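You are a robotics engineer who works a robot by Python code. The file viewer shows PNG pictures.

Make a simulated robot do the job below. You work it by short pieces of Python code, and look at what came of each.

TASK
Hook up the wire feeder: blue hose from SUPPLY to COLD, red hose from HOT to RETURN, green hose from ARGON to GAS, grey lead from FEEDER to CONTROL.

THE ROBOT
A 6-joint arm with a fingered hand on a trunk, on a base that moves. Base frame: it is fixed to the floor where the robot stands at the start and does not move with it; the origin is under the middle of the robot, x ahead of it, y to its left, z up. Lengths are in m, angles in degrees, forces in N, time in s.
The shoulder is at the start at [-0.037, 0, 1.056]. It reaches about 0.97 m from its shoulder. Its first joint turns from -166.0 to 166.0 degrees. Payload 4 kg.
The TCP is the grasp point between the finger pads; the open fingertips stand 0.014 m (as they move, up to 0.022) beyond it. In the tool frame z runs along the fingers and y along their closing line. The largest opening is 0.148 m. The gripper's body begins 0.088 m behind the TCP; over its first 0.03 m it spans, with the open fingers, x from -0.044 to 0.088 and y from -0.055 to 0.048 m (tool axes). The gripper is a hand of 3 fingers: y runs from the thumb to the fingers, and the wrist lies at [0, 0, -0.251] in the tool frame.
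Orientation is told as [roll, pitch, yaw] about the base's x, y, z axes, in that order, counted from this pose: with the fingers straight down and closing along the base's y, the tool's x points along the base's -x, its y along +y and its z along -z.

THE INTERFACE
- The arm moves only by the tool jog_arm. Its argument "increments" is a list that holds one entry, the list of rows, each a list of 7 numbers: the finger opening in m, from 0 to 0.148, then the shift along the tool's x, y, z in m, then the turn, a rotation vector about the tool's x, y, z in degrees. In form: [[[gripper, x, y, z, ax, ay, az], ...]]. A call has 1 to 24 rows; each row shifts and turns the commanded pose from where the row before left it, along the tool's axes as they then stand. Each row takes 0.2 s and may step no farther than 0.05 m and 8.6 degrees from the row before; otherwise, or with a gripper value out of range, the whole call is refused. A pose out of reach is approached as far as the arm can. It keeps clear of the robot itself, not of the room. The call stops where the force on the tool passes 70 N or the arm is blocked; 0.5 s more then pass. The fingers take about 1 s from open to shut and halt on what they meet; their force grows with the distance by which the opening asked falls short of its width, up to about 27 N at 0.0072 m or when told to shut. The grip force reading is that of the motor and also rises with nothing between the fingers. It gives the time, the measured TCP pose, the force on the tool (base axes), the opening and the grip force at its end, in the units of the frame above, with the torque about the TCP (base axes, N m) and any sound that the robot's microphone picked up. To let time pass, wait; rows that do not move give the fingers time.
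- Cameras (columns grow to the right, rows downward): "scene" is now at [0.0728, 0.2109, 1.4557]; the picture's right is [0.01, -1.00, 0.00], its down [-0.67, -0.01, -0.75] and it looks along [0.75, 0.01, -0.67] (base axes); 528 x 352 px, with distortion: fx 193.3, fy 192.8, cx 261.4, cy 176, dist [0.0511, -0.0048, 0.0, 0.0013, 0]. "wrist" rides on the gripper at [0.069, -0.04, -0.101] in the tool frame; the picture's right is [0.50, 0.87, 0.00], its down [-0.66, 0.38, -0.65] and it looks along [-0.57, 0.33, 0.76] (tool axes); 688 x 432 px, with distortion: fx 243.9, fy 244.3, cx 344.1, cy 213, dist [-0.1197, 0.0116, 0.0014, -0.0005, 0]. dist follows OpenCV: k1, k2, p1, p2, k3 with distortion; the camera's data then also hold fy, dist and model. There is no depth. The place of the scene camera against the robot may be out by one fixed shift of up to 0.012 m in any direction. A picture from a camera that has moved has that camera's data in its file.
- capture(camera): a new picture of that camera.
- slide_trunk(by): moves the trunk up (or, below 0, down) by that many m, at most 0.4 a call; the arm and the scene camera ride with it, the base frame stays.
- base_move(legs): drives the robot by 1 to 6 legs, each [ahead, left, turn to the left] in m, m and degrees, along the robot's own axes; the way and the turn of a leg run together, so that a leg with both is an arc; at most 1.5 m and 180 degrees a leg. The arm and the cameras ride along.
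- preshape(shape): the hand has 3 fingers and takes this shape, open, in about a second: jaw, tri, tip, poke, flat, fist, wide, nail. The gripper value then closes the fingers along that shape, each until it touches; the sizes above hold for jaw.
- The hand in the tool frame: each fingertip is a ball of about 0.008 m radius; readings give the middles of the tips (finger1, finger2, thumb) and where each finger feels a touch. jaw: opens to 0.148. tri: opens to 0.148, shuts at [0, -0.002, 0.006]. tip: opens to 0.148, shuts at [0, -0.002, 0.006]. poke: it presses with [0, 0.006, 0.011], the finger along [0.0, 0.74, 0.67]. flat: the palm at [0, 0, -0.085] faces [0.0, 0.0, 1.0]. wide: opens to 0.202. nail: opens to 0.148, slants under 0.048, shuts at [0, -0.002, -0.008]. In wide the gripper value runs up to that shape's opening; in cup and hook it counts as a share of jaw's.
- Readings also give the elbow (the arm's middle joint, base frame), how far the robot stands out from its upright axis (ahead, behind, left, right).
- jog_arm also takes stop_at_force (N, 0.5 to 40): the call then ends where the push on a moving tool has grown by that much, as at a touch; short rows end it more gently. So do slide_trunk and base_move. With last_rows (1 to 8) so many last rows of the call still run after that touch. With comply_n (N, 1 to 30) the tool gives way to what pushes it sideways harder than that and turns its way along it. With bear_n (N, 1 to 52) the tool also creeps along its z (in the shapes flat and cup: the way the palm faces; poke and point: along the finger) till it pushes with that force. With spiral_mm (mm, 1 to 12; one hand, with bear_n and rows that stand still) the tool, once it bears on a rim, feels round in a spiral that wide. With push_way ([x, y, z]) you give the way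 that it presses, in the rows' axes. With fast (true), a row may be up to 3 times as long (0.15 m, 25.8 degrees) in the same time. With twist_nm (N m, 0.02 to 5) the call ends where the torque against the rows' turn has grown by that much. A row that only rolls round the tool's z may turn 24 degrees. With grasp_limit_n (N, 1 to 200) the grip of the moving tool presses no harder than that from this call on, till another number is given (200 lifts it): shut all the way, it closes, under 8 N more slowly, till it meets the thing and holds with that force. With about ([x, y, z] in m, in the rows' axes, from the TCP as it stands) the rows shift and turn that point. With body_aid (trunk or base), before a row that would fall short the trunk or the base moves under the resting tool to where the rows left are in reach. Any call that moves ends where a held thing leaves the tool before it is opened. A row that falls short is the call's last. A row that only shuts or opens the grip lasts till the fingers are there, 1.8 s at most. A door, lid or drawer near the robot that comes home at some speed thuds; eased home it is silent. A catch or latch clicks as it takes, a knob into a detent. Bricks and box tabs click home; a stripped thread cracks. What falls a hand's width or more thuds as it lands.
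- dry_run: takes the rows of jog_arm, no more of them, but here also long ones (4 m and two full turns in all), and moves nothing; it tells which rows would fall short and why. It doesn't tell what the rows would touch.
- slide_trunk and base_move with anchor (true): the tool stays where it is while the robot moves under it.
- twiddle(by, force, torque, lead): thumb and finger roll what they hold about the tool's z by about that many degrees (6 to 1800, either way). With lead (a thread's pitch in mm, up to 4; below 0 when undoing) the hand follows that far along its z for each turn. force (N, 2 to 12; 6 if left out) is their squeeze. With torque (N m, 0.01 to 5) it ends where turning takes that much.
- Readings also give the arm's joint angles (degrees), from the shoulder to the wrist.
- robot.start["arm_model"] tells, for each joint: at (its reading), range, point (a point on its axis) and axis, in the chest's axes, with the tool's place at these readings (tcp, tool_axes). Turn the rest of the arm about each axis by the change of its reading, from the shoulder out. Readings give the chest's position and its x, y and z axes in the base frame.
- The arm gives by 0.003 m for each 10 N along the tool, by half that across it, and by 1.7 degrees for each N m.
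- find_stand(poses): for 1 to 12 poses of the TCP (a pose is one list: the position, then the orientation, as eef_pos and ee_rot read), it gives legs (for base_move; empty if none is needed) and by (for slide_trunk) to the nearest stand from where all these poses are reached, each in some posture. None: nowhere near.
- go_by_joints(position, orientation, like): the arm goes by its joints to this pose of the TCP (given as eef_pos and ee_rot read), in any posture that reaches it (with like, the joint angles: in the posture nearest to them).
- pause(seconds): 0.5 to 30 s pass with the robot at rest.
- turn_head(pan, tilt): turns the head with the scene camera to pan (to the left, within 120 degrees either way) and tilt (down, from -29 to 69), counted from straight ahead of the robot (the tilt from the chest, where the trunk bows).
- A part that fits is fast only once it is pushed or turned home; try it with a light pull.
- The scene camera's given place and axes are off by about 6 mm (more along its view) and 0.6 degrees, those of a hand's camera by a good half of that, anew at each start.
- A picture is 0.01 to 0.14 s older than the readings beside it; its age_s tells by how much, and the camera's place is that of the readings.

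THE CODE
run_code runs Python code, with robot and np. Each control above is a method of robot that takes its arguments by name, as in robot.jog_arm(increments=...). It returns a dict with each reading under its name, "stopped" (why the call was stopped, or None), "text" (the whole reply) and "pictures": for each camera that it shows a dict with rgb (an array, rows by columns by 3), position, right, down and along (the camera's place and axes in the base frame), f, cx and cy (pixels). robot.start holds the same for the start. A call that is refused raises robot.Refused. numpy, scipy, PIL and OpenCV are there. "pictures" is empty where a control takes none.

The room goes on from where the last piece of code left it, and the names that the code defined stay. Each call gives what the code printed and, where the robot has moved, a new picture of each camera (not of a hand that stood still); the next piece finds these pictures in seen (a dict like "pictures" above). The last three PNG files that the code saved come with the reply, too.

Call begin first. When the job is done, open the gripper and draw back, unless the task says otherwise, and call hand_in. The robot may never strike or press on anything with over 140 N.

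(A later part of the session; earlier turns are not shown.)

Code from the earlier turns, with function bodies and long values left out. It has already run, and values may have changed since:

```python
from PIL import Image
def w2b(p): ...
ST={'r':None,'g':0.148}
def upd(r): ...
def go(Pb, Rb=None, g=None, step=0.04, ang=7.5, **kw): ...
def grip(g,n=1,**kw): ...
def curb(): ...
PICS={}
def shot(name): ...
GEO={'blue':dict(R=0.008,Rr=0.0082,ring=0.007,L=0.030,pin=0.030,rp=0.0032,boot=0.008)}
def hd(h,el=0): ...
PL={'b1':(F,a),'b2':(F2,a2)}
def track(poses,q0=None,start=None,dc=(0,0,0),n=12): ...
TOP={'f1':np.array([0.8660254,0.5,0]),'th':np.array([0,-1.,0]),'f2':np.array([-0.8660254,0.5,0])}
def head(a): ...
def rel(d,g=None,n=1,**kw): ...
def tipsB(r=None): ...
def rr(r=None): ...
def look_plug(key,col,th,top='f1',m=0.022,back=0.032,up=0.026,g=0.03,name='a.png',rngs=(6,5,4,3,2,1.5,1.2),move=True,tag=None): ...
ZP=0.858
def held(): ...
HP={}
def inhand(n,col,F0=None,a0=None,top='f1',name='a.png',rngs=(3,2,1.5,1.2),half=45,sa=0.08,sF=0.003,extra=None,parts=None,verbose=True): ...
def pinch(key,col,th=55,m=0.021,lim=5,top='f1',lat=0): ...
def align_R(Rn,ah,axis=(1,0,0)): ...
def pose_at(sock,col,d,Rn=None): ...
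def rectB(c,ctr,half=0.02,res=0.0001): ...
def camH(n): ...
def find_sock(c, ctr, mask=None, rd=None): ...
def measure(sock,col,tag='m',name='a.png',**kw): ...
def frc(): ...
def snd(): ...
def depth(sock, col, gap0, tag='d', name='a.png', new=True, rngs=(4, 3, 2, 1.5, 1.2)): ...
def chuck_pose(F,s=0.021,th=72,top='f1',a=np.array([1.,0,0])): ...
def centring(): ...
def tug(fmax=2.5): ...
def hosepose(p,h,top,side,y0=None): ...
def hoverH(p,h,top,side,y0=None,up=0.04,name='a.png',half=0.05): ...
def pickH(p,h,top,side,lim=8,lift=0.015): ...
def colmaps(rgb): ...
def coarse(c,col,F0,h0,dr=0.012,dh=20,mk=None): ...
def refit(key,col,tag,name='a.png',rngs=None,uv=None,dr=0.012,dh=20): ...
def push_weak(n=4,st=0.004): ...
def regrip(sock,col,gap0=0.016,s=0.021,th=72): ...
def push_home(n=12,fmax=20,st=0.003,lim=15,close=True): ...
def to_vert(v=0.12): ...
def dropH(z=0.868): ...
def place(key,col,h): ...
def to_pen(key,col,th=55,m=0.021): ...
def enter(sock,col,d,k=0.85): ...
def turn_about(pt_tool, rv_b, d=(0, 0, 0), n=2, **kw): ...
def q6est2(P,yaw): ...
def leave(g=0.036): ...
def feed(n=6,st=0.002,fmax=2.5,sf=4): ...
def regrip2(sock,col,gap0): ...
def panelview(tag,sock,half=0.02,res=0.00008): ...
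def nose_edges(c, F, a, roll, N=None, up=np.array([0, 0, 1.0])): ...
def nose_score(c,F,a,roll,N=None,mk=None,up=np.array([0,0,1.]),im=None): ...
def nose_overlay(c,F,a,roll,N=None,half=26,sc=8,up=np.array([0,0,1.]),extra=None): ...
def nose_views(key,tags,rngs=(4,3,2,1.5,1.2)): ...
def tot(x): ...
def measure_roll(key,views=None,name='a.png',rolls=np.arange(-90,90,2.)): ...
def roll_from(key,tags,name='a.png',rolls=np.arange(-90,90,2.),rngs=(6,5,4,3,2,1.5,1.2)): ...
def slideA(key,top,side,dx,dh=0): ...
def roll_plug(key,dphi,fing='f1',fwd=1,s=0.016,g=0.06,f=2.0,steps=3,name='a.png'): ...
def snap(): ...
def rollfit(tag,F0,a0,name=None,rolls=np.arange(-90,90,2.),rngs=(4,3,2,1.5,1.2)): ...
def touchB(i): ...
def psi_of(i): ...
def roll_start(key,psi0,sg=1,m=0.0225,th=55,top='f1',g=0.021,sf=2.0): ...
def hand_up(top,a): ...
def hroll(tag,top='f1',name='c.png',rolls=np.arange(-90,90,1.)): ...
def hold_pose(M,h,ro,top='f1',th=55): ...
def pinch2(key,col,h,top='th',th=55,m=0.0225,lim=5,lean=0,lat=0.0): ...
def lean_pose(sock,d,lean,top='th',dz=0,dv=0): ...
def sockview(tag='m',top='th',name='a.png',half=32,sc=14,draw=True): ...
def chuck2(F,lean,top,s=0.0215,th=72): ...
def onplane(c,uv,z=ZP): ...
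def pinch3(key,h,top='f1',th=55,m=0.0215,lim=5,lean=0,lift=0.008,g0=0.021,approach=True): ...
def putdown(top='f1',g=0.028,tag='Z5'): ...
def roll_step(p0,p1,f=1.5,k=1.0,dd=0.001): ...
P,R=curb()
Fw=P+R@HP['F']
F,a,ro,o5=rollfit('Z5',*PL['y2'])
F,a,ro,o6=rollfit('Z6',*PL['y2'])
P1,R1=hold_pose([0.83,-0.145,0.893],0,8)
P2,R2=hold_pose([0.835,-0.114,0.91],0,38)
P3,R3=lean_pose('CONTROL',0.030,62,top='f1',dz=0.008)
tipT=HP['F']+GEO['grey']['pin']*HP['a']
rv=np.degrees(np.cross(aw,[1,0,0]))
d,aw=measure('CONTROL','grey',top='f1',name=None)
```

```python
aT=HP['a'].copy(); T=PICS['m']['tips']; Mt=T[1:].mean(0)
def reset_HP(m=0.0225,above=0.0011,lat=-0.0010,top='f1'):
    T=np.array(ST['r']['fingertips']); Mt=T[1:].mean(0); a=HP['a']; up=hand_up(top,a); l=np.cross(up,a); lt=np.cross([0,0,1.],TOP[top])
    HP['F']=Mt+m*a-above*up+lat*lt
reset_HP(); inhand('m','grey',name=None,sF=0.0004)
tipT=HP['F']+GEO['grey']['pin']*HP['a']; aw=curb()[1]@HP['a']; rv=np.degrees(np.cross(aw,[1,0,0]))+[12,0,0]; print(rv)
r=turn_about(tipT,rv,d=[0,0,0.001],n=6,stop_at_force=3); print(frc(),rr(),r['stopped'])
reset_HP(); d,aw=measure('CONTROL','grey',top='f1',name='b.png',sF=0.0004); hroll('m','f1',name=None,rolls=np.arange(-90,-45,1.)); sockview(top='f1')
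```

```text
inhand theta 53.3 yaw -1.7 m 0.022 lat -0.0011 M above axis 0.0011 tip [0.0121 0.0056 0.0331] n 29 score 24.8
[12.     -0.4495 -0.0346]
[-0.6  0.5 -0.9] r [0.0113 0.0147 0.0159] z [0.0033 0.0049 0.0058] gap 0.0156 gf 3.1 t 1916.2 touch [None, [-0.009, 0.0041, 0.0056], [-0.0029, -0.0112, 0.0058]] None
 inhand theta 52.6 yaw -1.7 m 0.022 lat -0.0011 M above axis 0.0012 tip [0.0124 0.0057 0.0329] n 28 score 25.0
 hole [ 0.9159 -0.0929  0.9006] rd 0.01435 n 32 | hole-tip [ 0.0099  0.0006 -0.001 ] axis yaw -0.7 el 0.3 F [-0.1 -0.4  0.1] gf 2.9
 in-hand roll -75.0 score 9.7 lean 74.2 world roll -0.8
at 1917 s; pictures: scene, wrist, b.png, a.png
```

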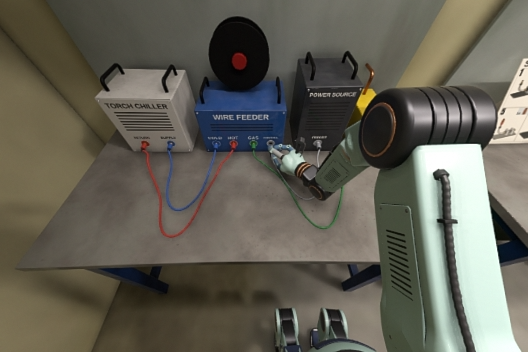

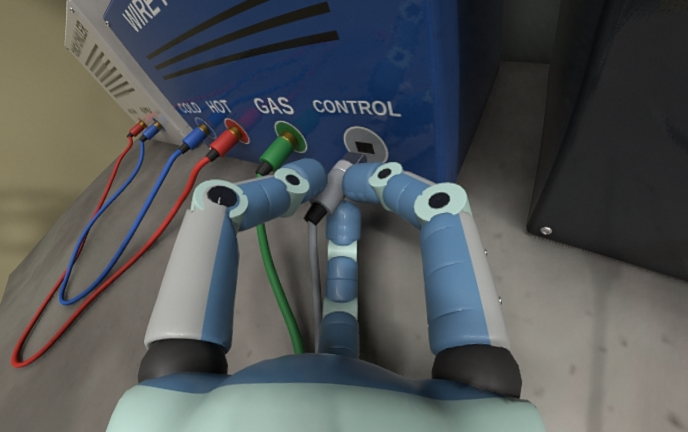

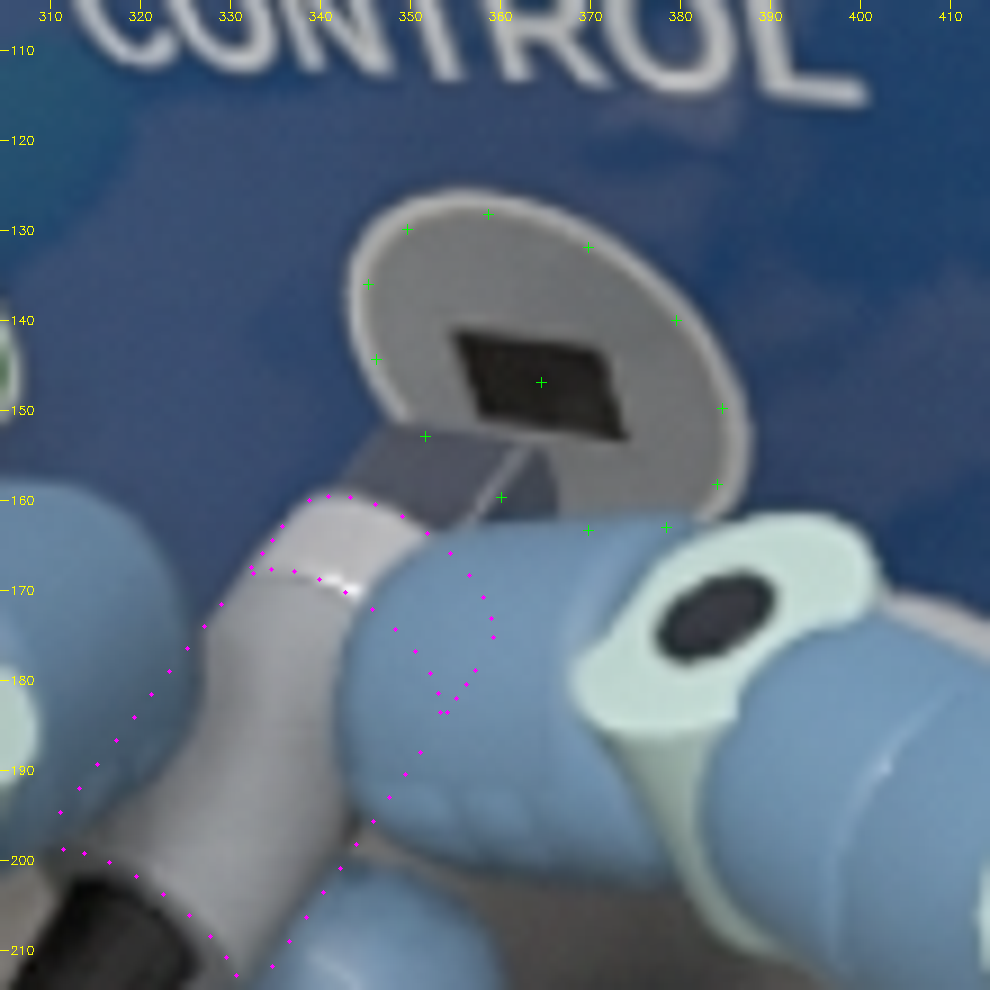

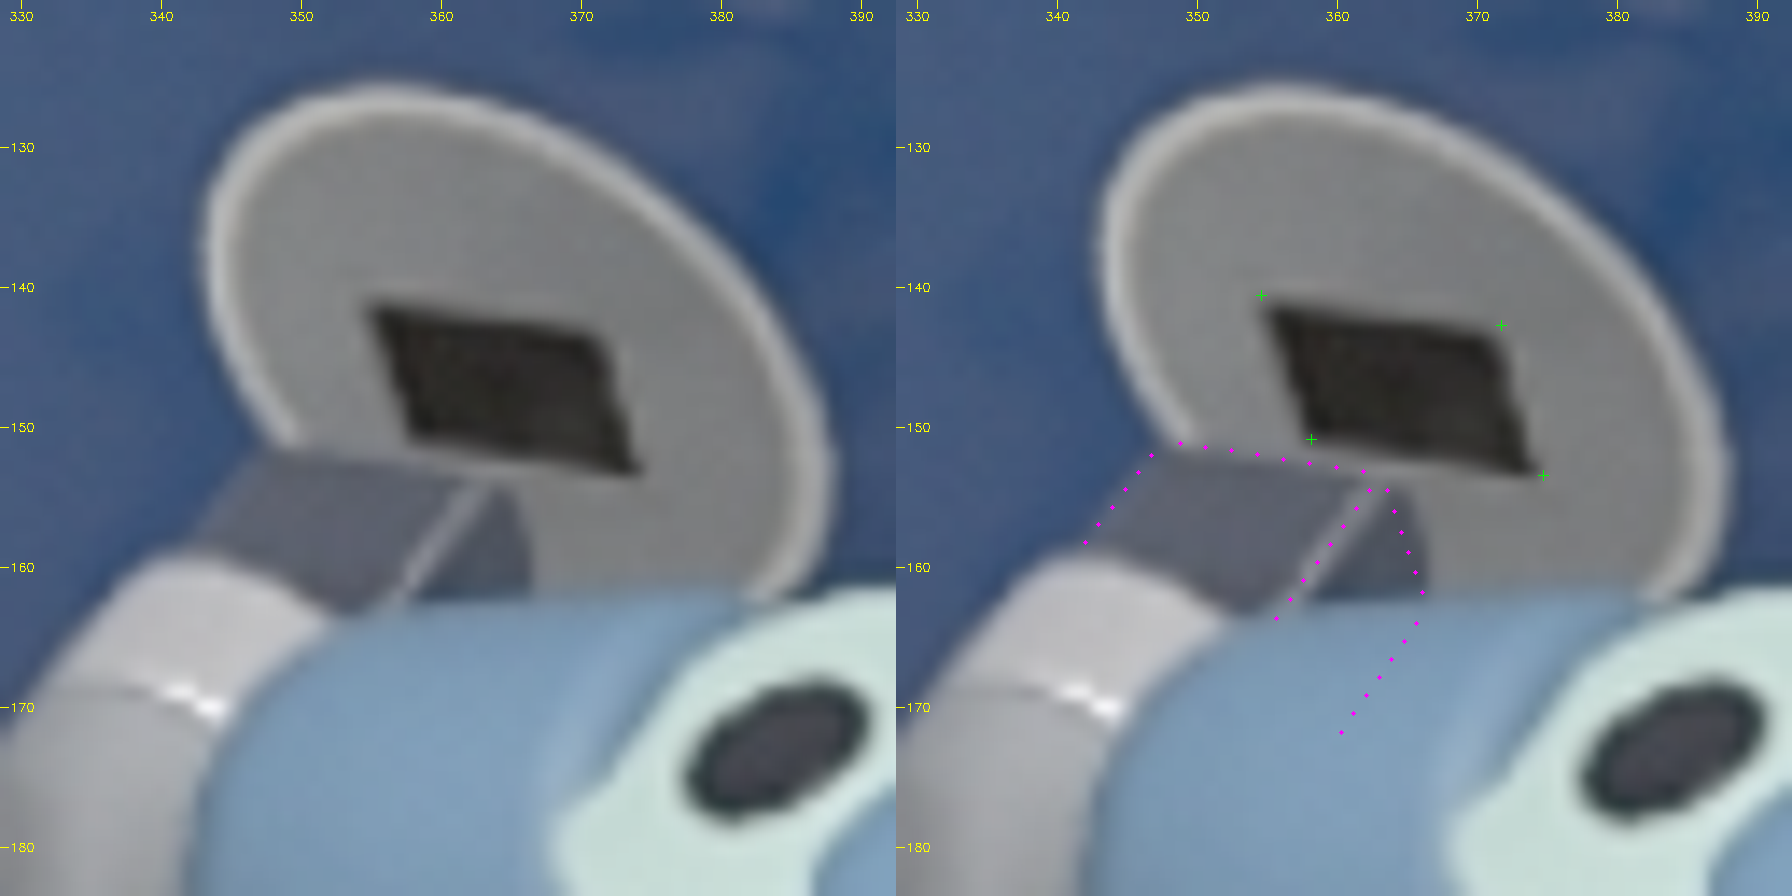

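```python
r=rel([d[0]-0.0035,0.8*d[1],0.8*d[2]],n=4,stop_at_force=3); print(frc())
reset_HP(m=0.022); d,aw=measure('CONTROL','grey',top='f1',name=None,sF=0.0004); HP['roll']=-75; sockview(top='f1')
```

```text
[ 0.1 -0.6  0.6]
 inhand theta 52.8 yaw -1.5 m 0.0219 lat -0.0012 M above axis 0.0011 tip [0.0123 0.0057 0.0328] n 29 score 25.3
 hole [ 0.9159 -0.0929  0.9012] rd 0.01419 n 30 | hole-tip [0.0046 0.0007 0.0004] axis yaw -0.5 el 0.0 F [ 0.4 -0.4 -0.5] gf 3.2
at 1918 s; pictures: scene, wrist, a.png
```

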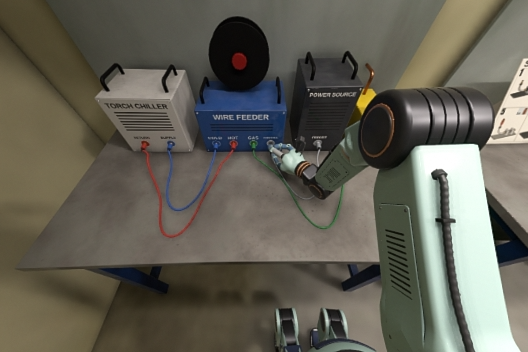

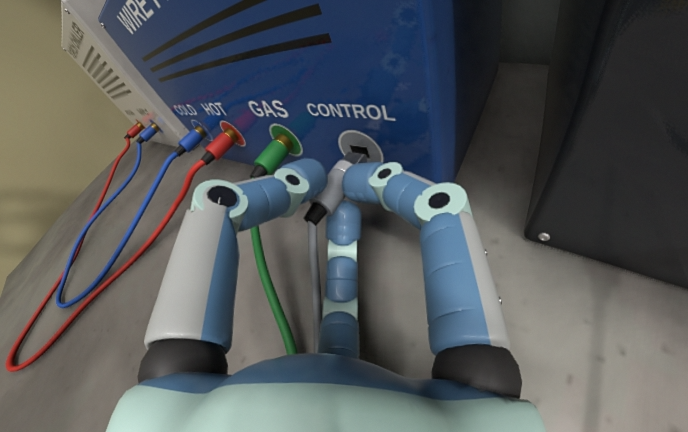

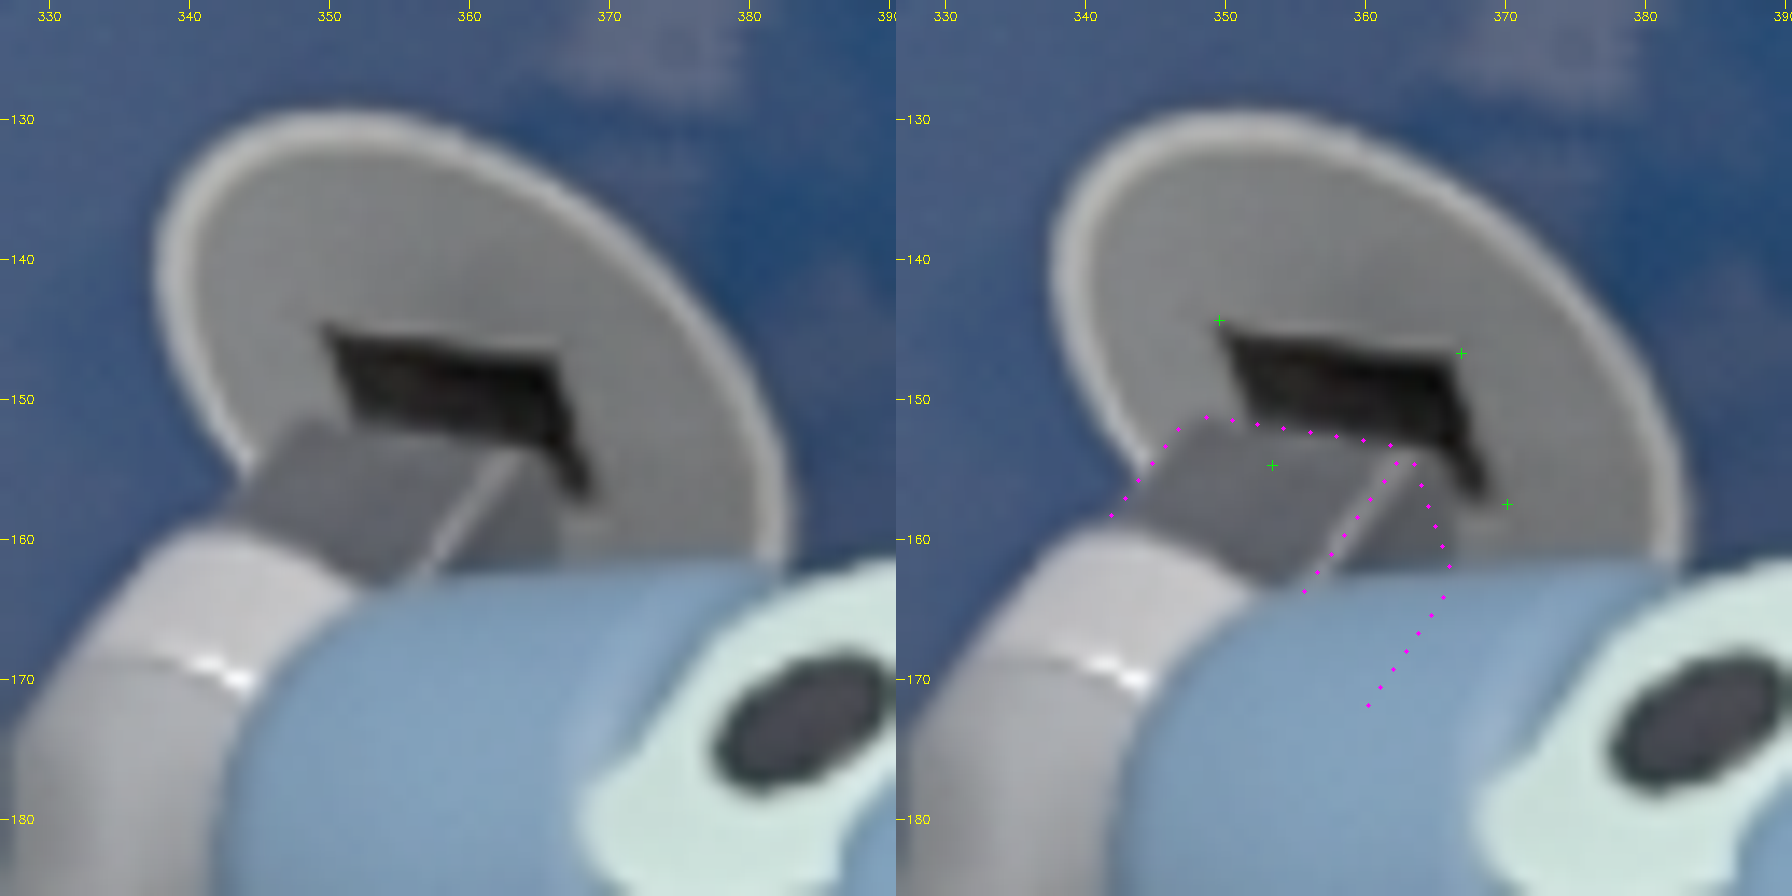

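```python
u0=curb()[0][0]; r=rel([0.002,0.0003,0.0002],n=2,stop_at_force=3); print(curb()[0],frc())
feed(n=5,st=0.0015,fmax=2.0,sf=3)
d,aw=measure('CONTROL','grey',top='f1',name=None,sF=0.001); sockview(top='f1'); print(rr())
```

```text
[ 0.879  -0.1027  0.903 ] [ 0.1 -0.6  0.2]
0.0046 [ 0.8818 -0.1025  0.903 ] [-0.4  0.1 -0.2] 3.0 [] []
0.0051 [ 0.8823 -0.1027  0.9024] [-0.4 -0.  -0.6] 2.9 [] []
0.0061 [ 0.8833 -0.1032  0.9031] [-1.8  0.  -0.2] 3.1 [] []
0.0068 [ 0.884  -0.1014  0.9044] [-2.9 -0.2 -0.7] 5.1 [] []
 inhand theta 53.5 yaw -2.0 m 0.0218 lat -0.0015 M above axis 0.0014 tip [0.0113 0.0055 0.0333] n 28 score 24.4
 hole [ 0.9159 -0.0921  0.9013] rd 0.01418 n 27 | hole-tip [-0.002   0.0001  0.    ] axis yaw 0.3 el 0.2 F [-2.6 -0.2 -0.5] gf 5.4
r [0.0094 0.0152 0.0145] z [0.0032 0.0046 0.0064] gap 0.0153 gf 5.4 t 1924.8 touch [[0.0037, 0.0022, 0.0077], [-0.0087, 0.0041, 0.0065], [-0.0034, -0.0098, 0.0059]]
at 1925 s; pictures: scene, wrist, a.png
```

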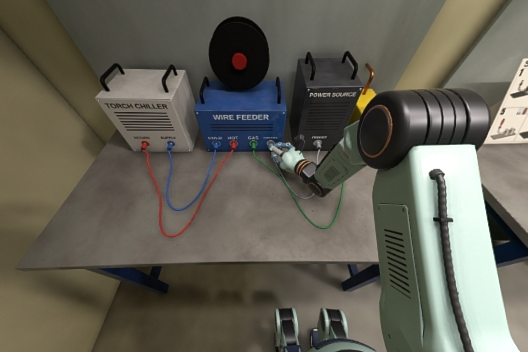

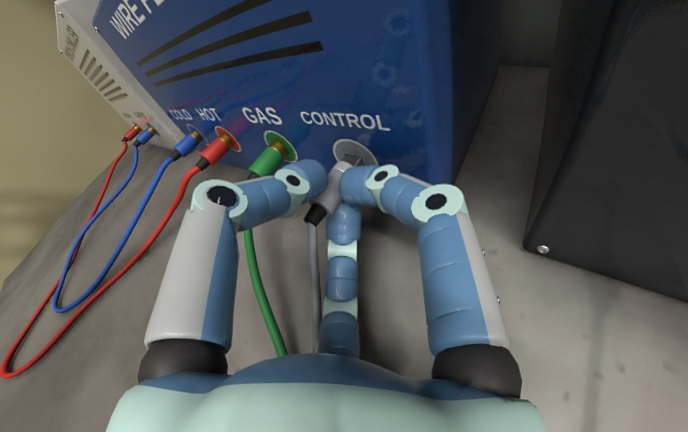

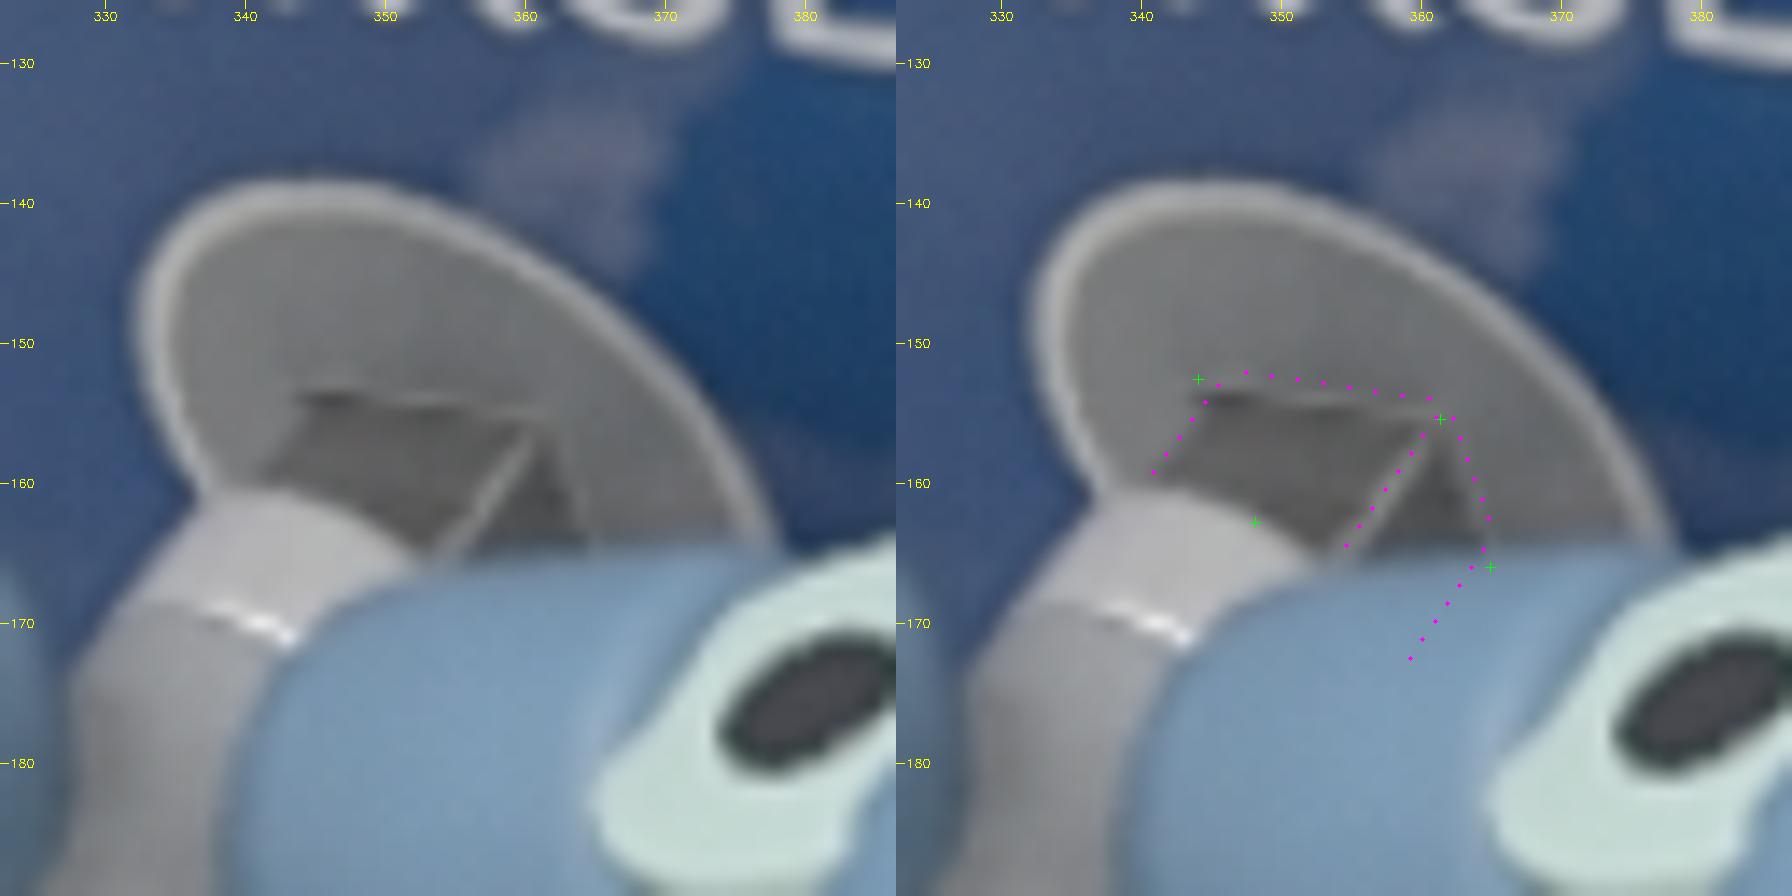

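```python
def step_in(n=3,st=0.0012,dv=0.0):
    for i in range(n):
        r=rel([st,dv,0],n=2,stop_at_force=5); s1=snd()
        d,aw=measure('CONTROL','grey',top='f1',name=None,sF=0.001); print('   ',curb()[0].round(4),rr(),s1)
        T=np.array(ST['r']['fingertips']); M=T[1:].mean(0); w=M-HP['F']; m=-w@HP['a']; ab=w@hand_up('f1',HP['a'])
        if not held() or m<0.0195 or ab>0.0028 or d[0]<-0.0055 or w2b(ST['r']['mean force'])[0]<-6.5: break
    return d
d=step_in(3); sockview(top='f1')
```

```text
inhand theta 53.9 yaw -2.5 m 0.0213 lat -0.0009 M above axis 0.0015 tip [0.011  0.0052 0.0334] n 29 score 25.1
 hole [ 0.9159 -0.0928  0.9004] rd 0.01428 n 25 | hole-tip [-0.0023  0.     -0.0004] axis yaw 0.8 el 0.6 F [-3.8 -0.1 -0.3] gf 5.1
    [ 0.8848 -0.1034  0.9035] r [0.0094 0.014  0.0145] z [0.0032 0.0052 0.0064] gap 0.0154 gf 5.1 t 1925.9 touch [[0.003, 0.0023, 0.0065], [-0.0094, 0.0044, 0.0059], [-0.003, -0.0107, 0.0054]] []
 inhand theta 54.1 yaw -1.6 m 0.0211 lat -0.0006 M above axis 0.0016 tip [0.0105 0.0055 0.0334] n 28 score 24.8
 hole [ 0.9159 -0.0941  0.9013] rd 0.014 n 26 | hole-tip [-0.004 -0.001  0.001] axis yaw 0.8 el -0.3 F [-4.7 -0.5 -0.5] gf 4.9
    [ 0.8868 -0.1027  0.9038] r [0.0094 0.014  0.0145] z [0.0032 0.0052 0.0064] gap 0.0154 gf 4.9 t 1927.3 touch [[0.0011, 0.0027, 0.0069], [-0.0083, 0.0043, 0.0057], [-0.0025, -0.0103, 0.0057]] []
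 inhand theta 54.7 yaw -2.0 m 0.0212 lat -0.0008 M above axis 0.0016 tip [0.0105 0.0051 0.0336] n 28 score 25.2
 hole [ 0.9159 -0.093   0.9015] rd 0.01392 n 20 | hole-tip [-0.0057 -0.001   0.0009] axis yaw 1.6 el 0.1 F [-4.2 -0.  -0.2] gf 4.8
    [ 0.8885 -0.1026  0.9041] r [0.0094 0.014  0.0145] z [0.0032 0.0052 0.0064] gap 0.0154 gf 4.8 t 1928.6 touch [[0.002, 0.0011, 0.0073], [-0.0095, 0.0045, 0.0064], [-0.0033, -0.0105, 0.007]] []
at 1929 s; pictures: scene, wrist, a.png
```

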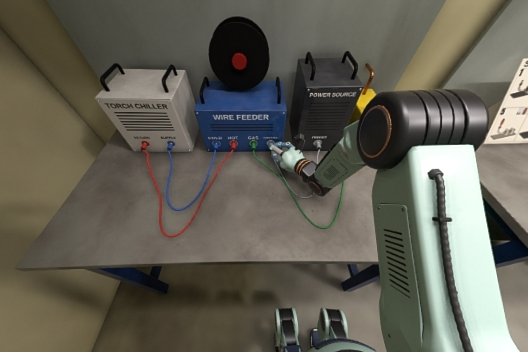

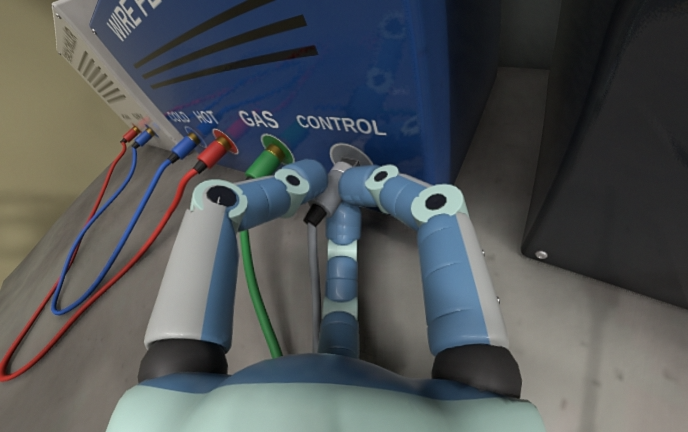

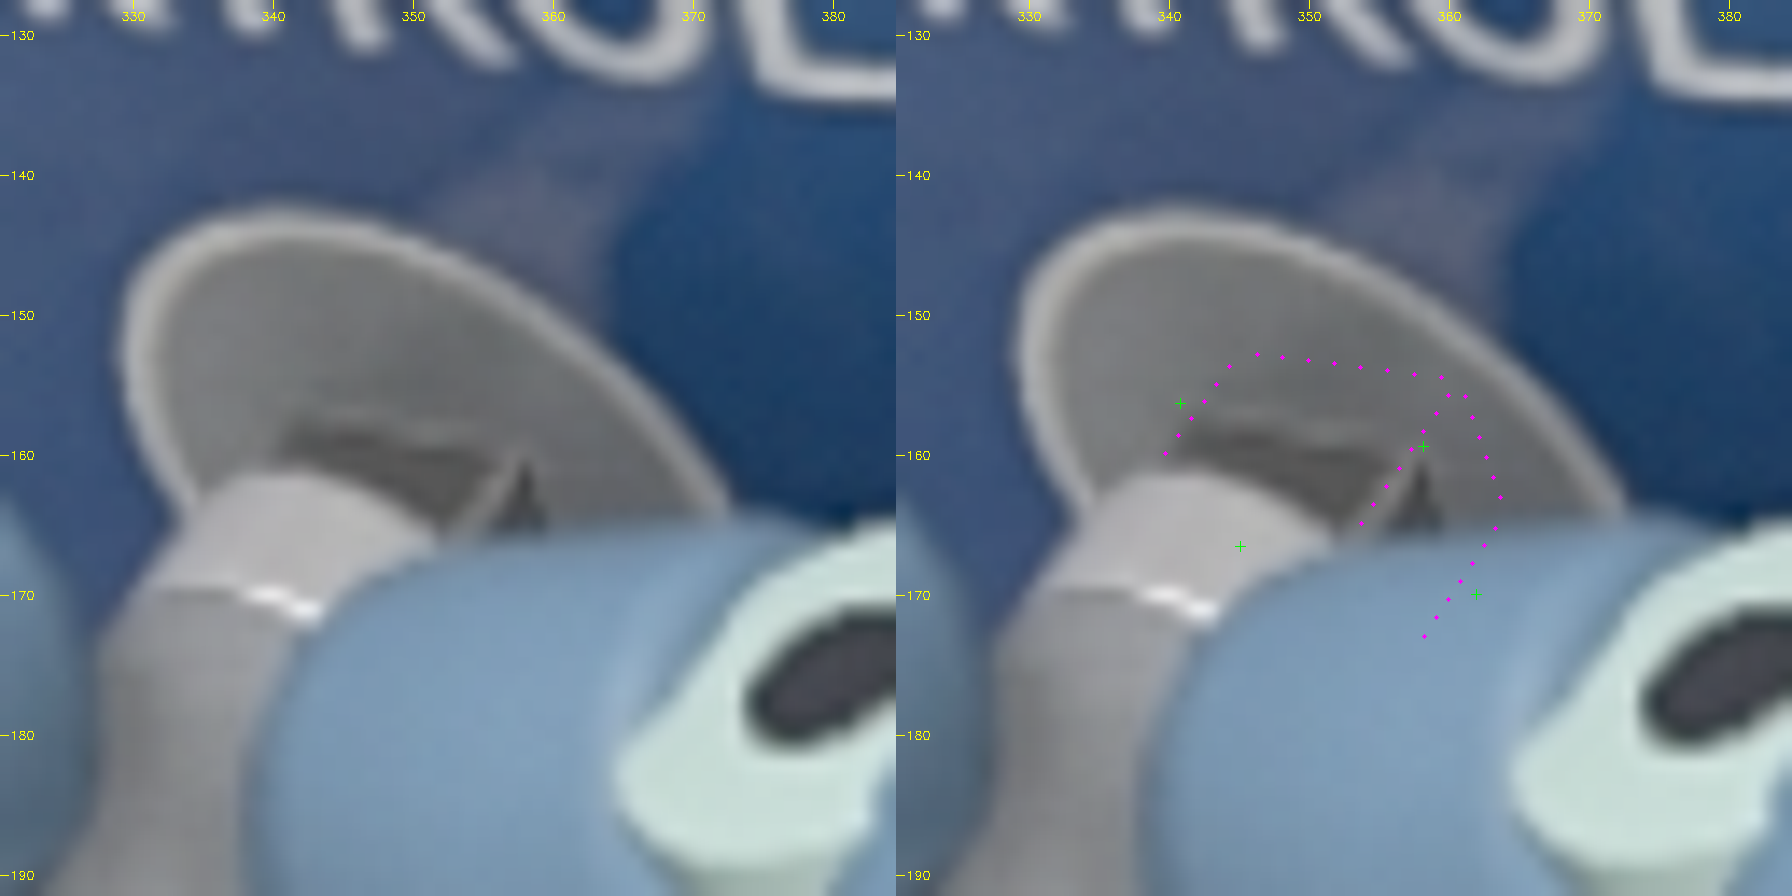

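```python
d=step_in(1,st=0.001)
if w2b(ST['r']['mean force'])[0]>-5.5 and held(): d=step_in(1,st=0.001)
gap0=0.0118+d[0]
r=rel([-0.002,0,0],n=1); r=upd(robot.pause(seconds=0.5)); print(w2b(r['mean force']).round(1),curb()[0])
r=grip(0.025,4); r=upd(robot.pause(seconds=0.8)); print(rr(),frc(),snd())
gp=depth('CONTROL','grey',gap0,name='b.png'); Hs=HP['Hs'].copy()
```

```text
inhand theta 52.9 yaw -1.9 m 0.021 lat -0.0006 M above axis 0.0016 tip [0.011  0.0056 0.033 ] n 28 score 24.9
 hole [ 0.9159 -0.0922  0.9008] rd 0.0142 n 18 | hole-tip [-0.0049  0.0004 -0.0007] axis yaw -0.2 el 0.4 F [-5.3 -0.2 -0.4] gf 4.6
    [ 0.8875 -0.1017  0.9051] r [0.0094 0.014  0.0145] z [0.0032 0.0052 0.0064] gap 0.0154 gf 4.6 t 1929.7 touch [[0.0033, 0.0023, 0.0079], [-0.0092, 0.0046, 0.0058], [-0.0031, -0.011, 0.0059]] []
 inhand theta 52.5 yaw -2.5 m 0.0206 lat -0.0006 M above axis 0.0022 tip [0.0109 0.0051 0.0324] n 27 score 25.5
 hole [ 0.9159 -0.0931  0.9022] rd 0.01388 n 17 | hole-tip [-0.0066 -0.001   0.0008] axis yaw -0.4 el 1.1 F [-5.8 -0.5 -0.4] gf 4.7
    [ 0.8899 -0.1018  0.9038] r [0.0086 0.014  0.0148] z [0.0032 0.0052 0.0055] gap 0.0156 gf 4.7 t 1930.8 touch [[0.0042, 0.0016, 0.0102], [-0.0092, 0.0047, 0.0068], [-0.0031, -0.0109, 0.0054]] []
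[-1.9 -0.5 -0.5] [ 0.8894 -0.102   0.9039]
r [0.0192 0.0212 0.0212] z [0.0069 0.0057 0.0057] gap 0.0262 gf 0.1 t 1933.8 touch None [ 0.7 -0.2  0.5] []
 hole [ 0.9159 -0.0931  0.9016] n 21 gap 0.0062 F [ 0.9096 -0.0928  0.9016] yaw -1.7 el -1.4 score 24.1
at 1934 s; pictures: scene, wrist, b.png
```

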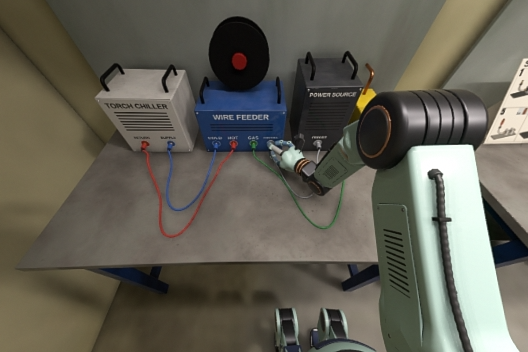

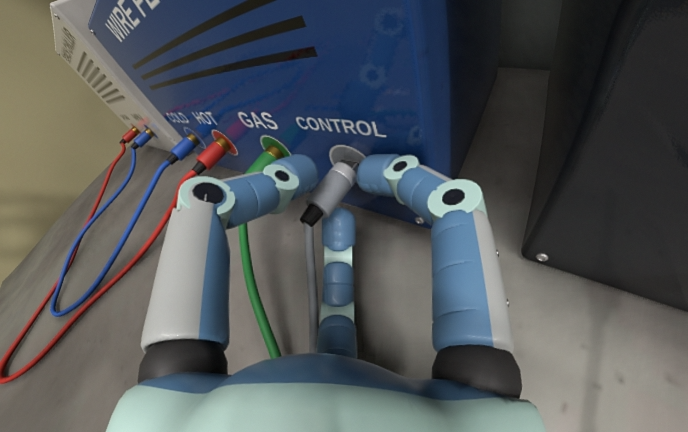

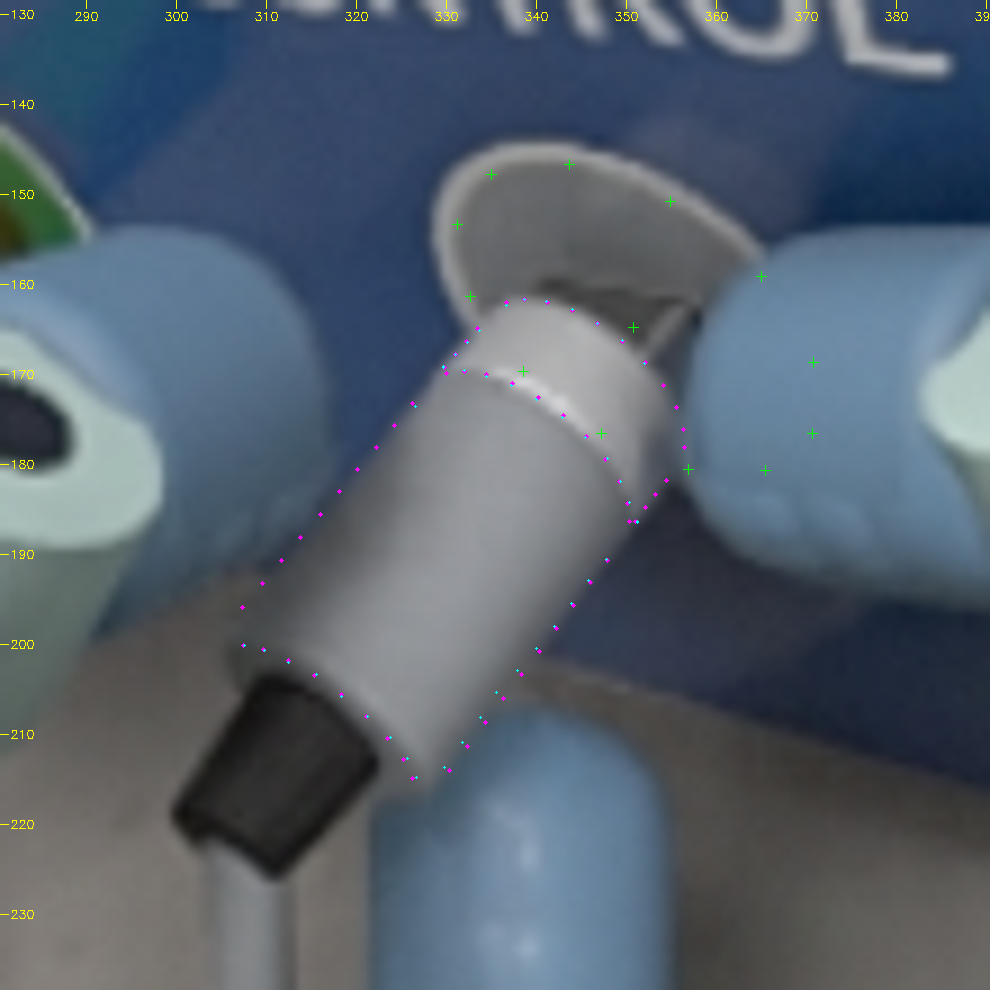

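```python
r=rel([-0.003,0,0],n=2); r=grip(0.032,2)
Fs=np.array([Hs[0]-gp,-0.0932,0.9004])
P1,R1=hold_pose(Fs-[0.024,0,0],0,45,'f1',58); P1=P1+R1@(0.002*TOP['f1'])
P,R=chuck2(Fs-[0,0,0.0005],6,'f1'); track([(P1,R1),(P,R)])
r=go(P1,R1,step=0.004,ang=3,stop_at_force=3); print(r['stopped'],frc(),rr())
if not r['stopped']:
    r=go(P,R,step=0.004,ang=2.5,stop_at_force=3); print(r['stopped'],frc(),rr())
gp=depth('CONTROL','grey',gp); c=centring()
```

```text
q [ -8.  33. 114. -21. -45. 117.] margin [156.  78.  33. 127.  53.  25.] min|q5| 45 err 0.0 elbow [ 0.5  -0.23  1.31] wrist [ 0.67 -0.2   1.  ]
q [-21.  36. 115.  22. -55.  55.] margin [143.  82.  32. 142.  60.  61.] min|q5| 45 err 0.0 elbow [ 0.51 -0.17  1.29] wrist [ 0.64 -0.1   0.98]
None [0.4 0.  0. ] r [0.0245 0.0244 0.0238] z [0.0061 0.0059 0.0056] gap 0.0324 gf 0.1 t 1938.2 touch None
None [ 0.3 -0.6 -1.2] r [0.0245 0.0244 0.0238] z [0.0061 0.0059 0.0056] gap 0.0324 gf 0.1 t 1942.1 touch None
 hole [ 0.9159 -0.0924  0.8992] n 24 gap 0.0042 F [ 0.9116 -0.092   0.8986] yaw 1.9 el 2.8 score 20.5
 tips s [0.0155 0.0294 0.0278] rad [0.0254 0.0224 0.0227] centre off [-0.0001 -0.0001  0.0027]
at 1943 s; pictures: scene, wrist, a.png
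```

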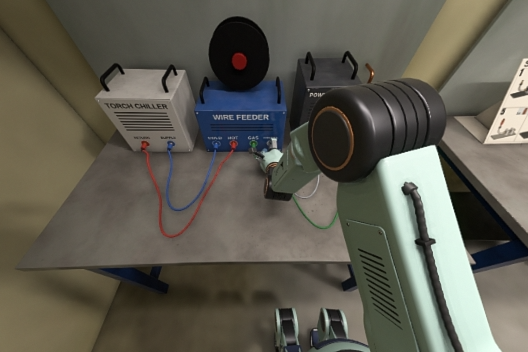

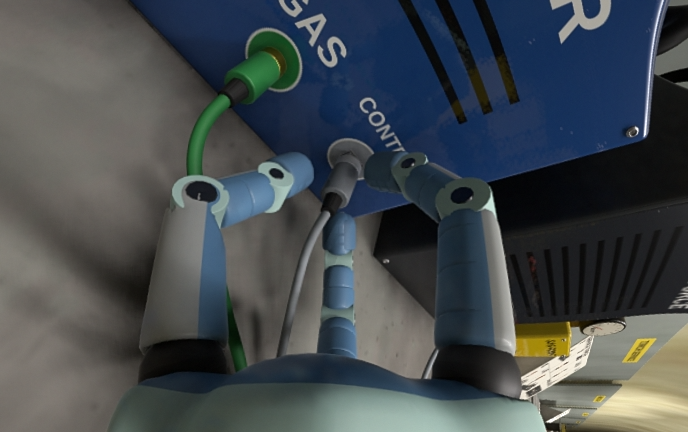

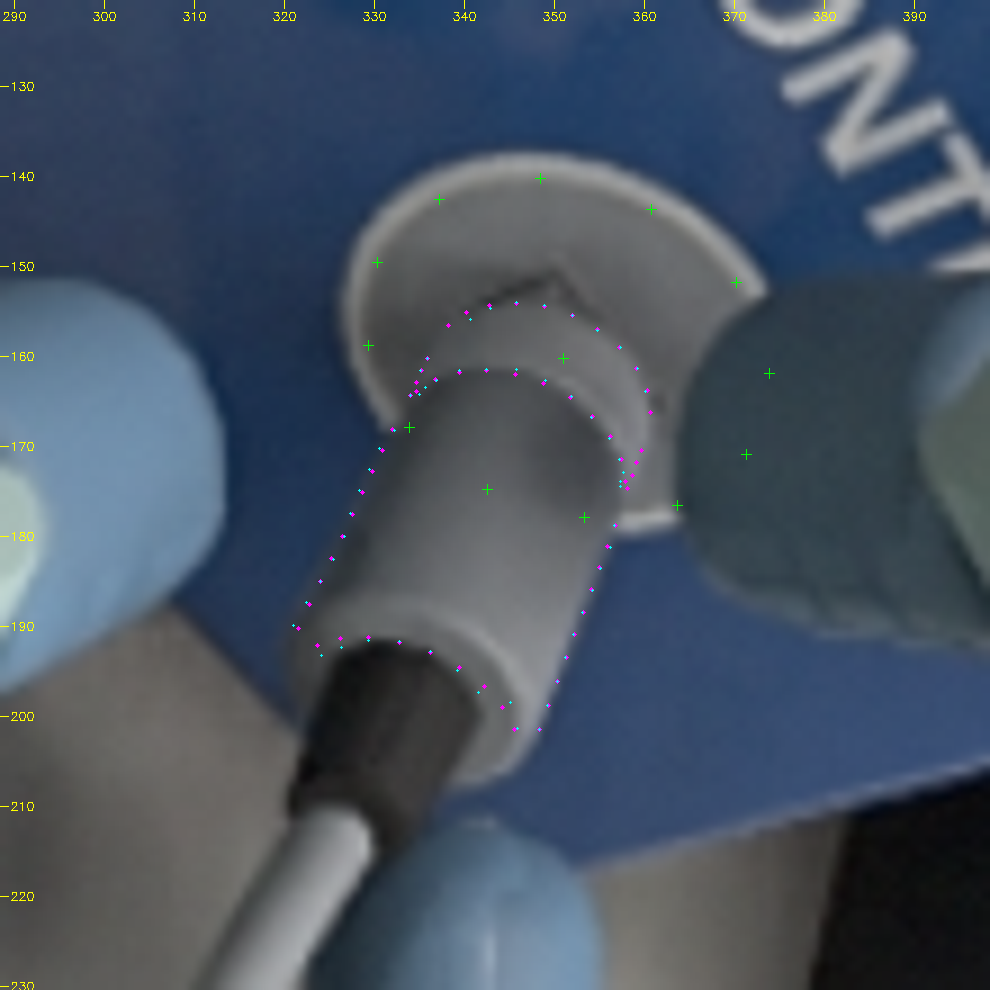

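```python
gp=depth('CONTROL','grey',0.006,rngs=(2,1.5,1.2,1.0)); c=centring(); print(tipsB())
```

```text
hole [ 0.9159 -0.0924  0.8991] n 24 gap 0.0043 F [ 0.9116 -0.092   0.8986] yaw 1.8 el 2.9 score 20.1
 tips s [0.0154 0.0293 0.0278] rad [0.0255 0.0224 0.0227] centre off [-0.0001 -0.0001  0.0027]
[[ 0.895  -0.0953  0.9231]
 [ 0.8835 -0.1125  0.8861]
 [ 0.8835 -0.0711  0.891 ]]
at 1943 s; pictures: scene, wrist, a.png
```

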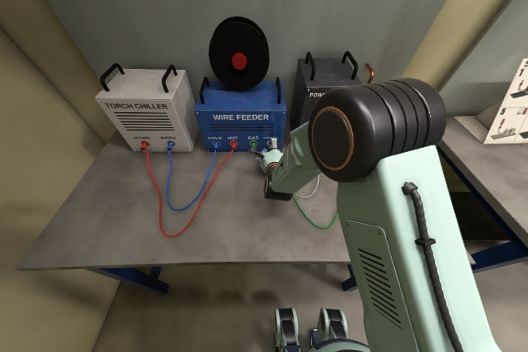

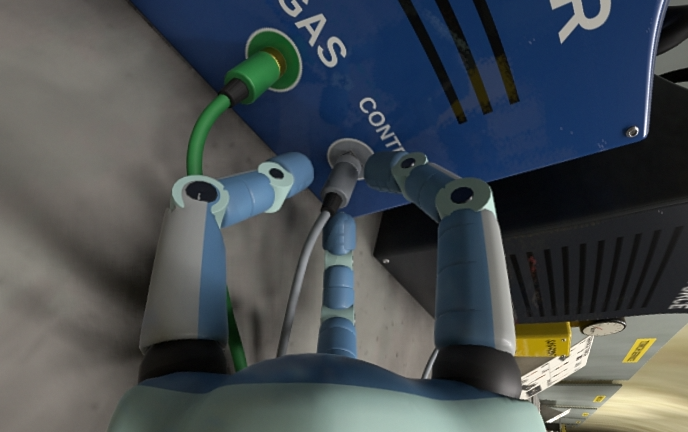

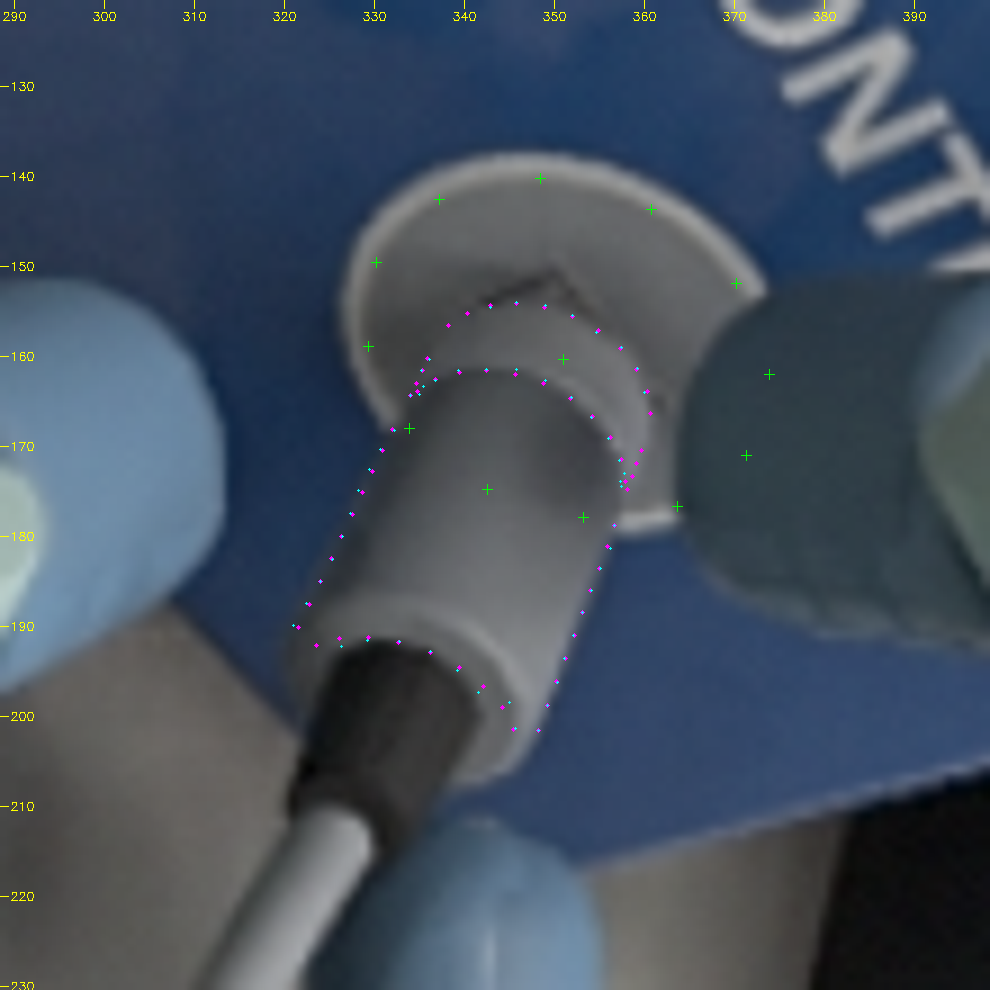

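```python
r=rel([0.002,0.0004,-0.0012],n=2,stop_at_force=3); print(tipsB())
got=push_home(st=0.002,lim=16,fmax=19); print(got); print(rr())
gp=depth('CONTROL','grey',0.001)
```

```text
[[ 0.896  -0.0944  0.9228]
 [ 0.8845 -0.1116  0.8858]
 [ 0.8845 -0.0702  0.8907]]
r [0.0135 0.0131 0.014 ] z [0.0059 0.0048 0.0043] gap 0.0133 gf 13.2 t 1946.1 touch [[0.0066, 0.0041, 0.0074], [-0.0066, 0.0031, 0.0052], [0.0013, -0.009, 0.0036]] [2.  0.5 2.4]
[ 0.8841 -0.094   0.9021] [-1.9  0.4  0.6] 15.4 None []
[ 0.8853 -0.0929  0.9032] [-6.3 -0.5  1.5] 15.8 None []
[ 0.886  -0.0934  0.9024] [-9.4 -0.8  1.5] 15.8 None []
[ 0.8866 -0.0926  0.903 ] [-11.7  -0.4   1.5] 15.9 None []
[ 0.8878 -0.0923  0.9014] [-13.    0.7   1.1] 16.3 None []
[ 0.8902 -0.0928  0.9039] [-11.5  -1.5   1.2] 16.3 None [('heard', 'snap')]
[ 0.8912 -0.0931  0.9039] [-14.3  -1.    0.9] 16.0 None []
True
r [0.0119 0.0131 0.014 ] z [0.0047 0.0048 0.0043] gap 0.0148 gf 16.0 t 1952.6 touch [[0.0067, 0.0046, 0.0059], [-0.0067, 0.0029, 0.004], [0.0, -0.0087, 0.0041]]
 hole [ 0.9159 -0.0924  0.9013] n 16 gap -0.0005 F [ 0.9163 -0.0921  0.9012] yaw -0.7 el 3.0 score 16.3
at 1953 s; pictures: scene, wrist, a.png
```

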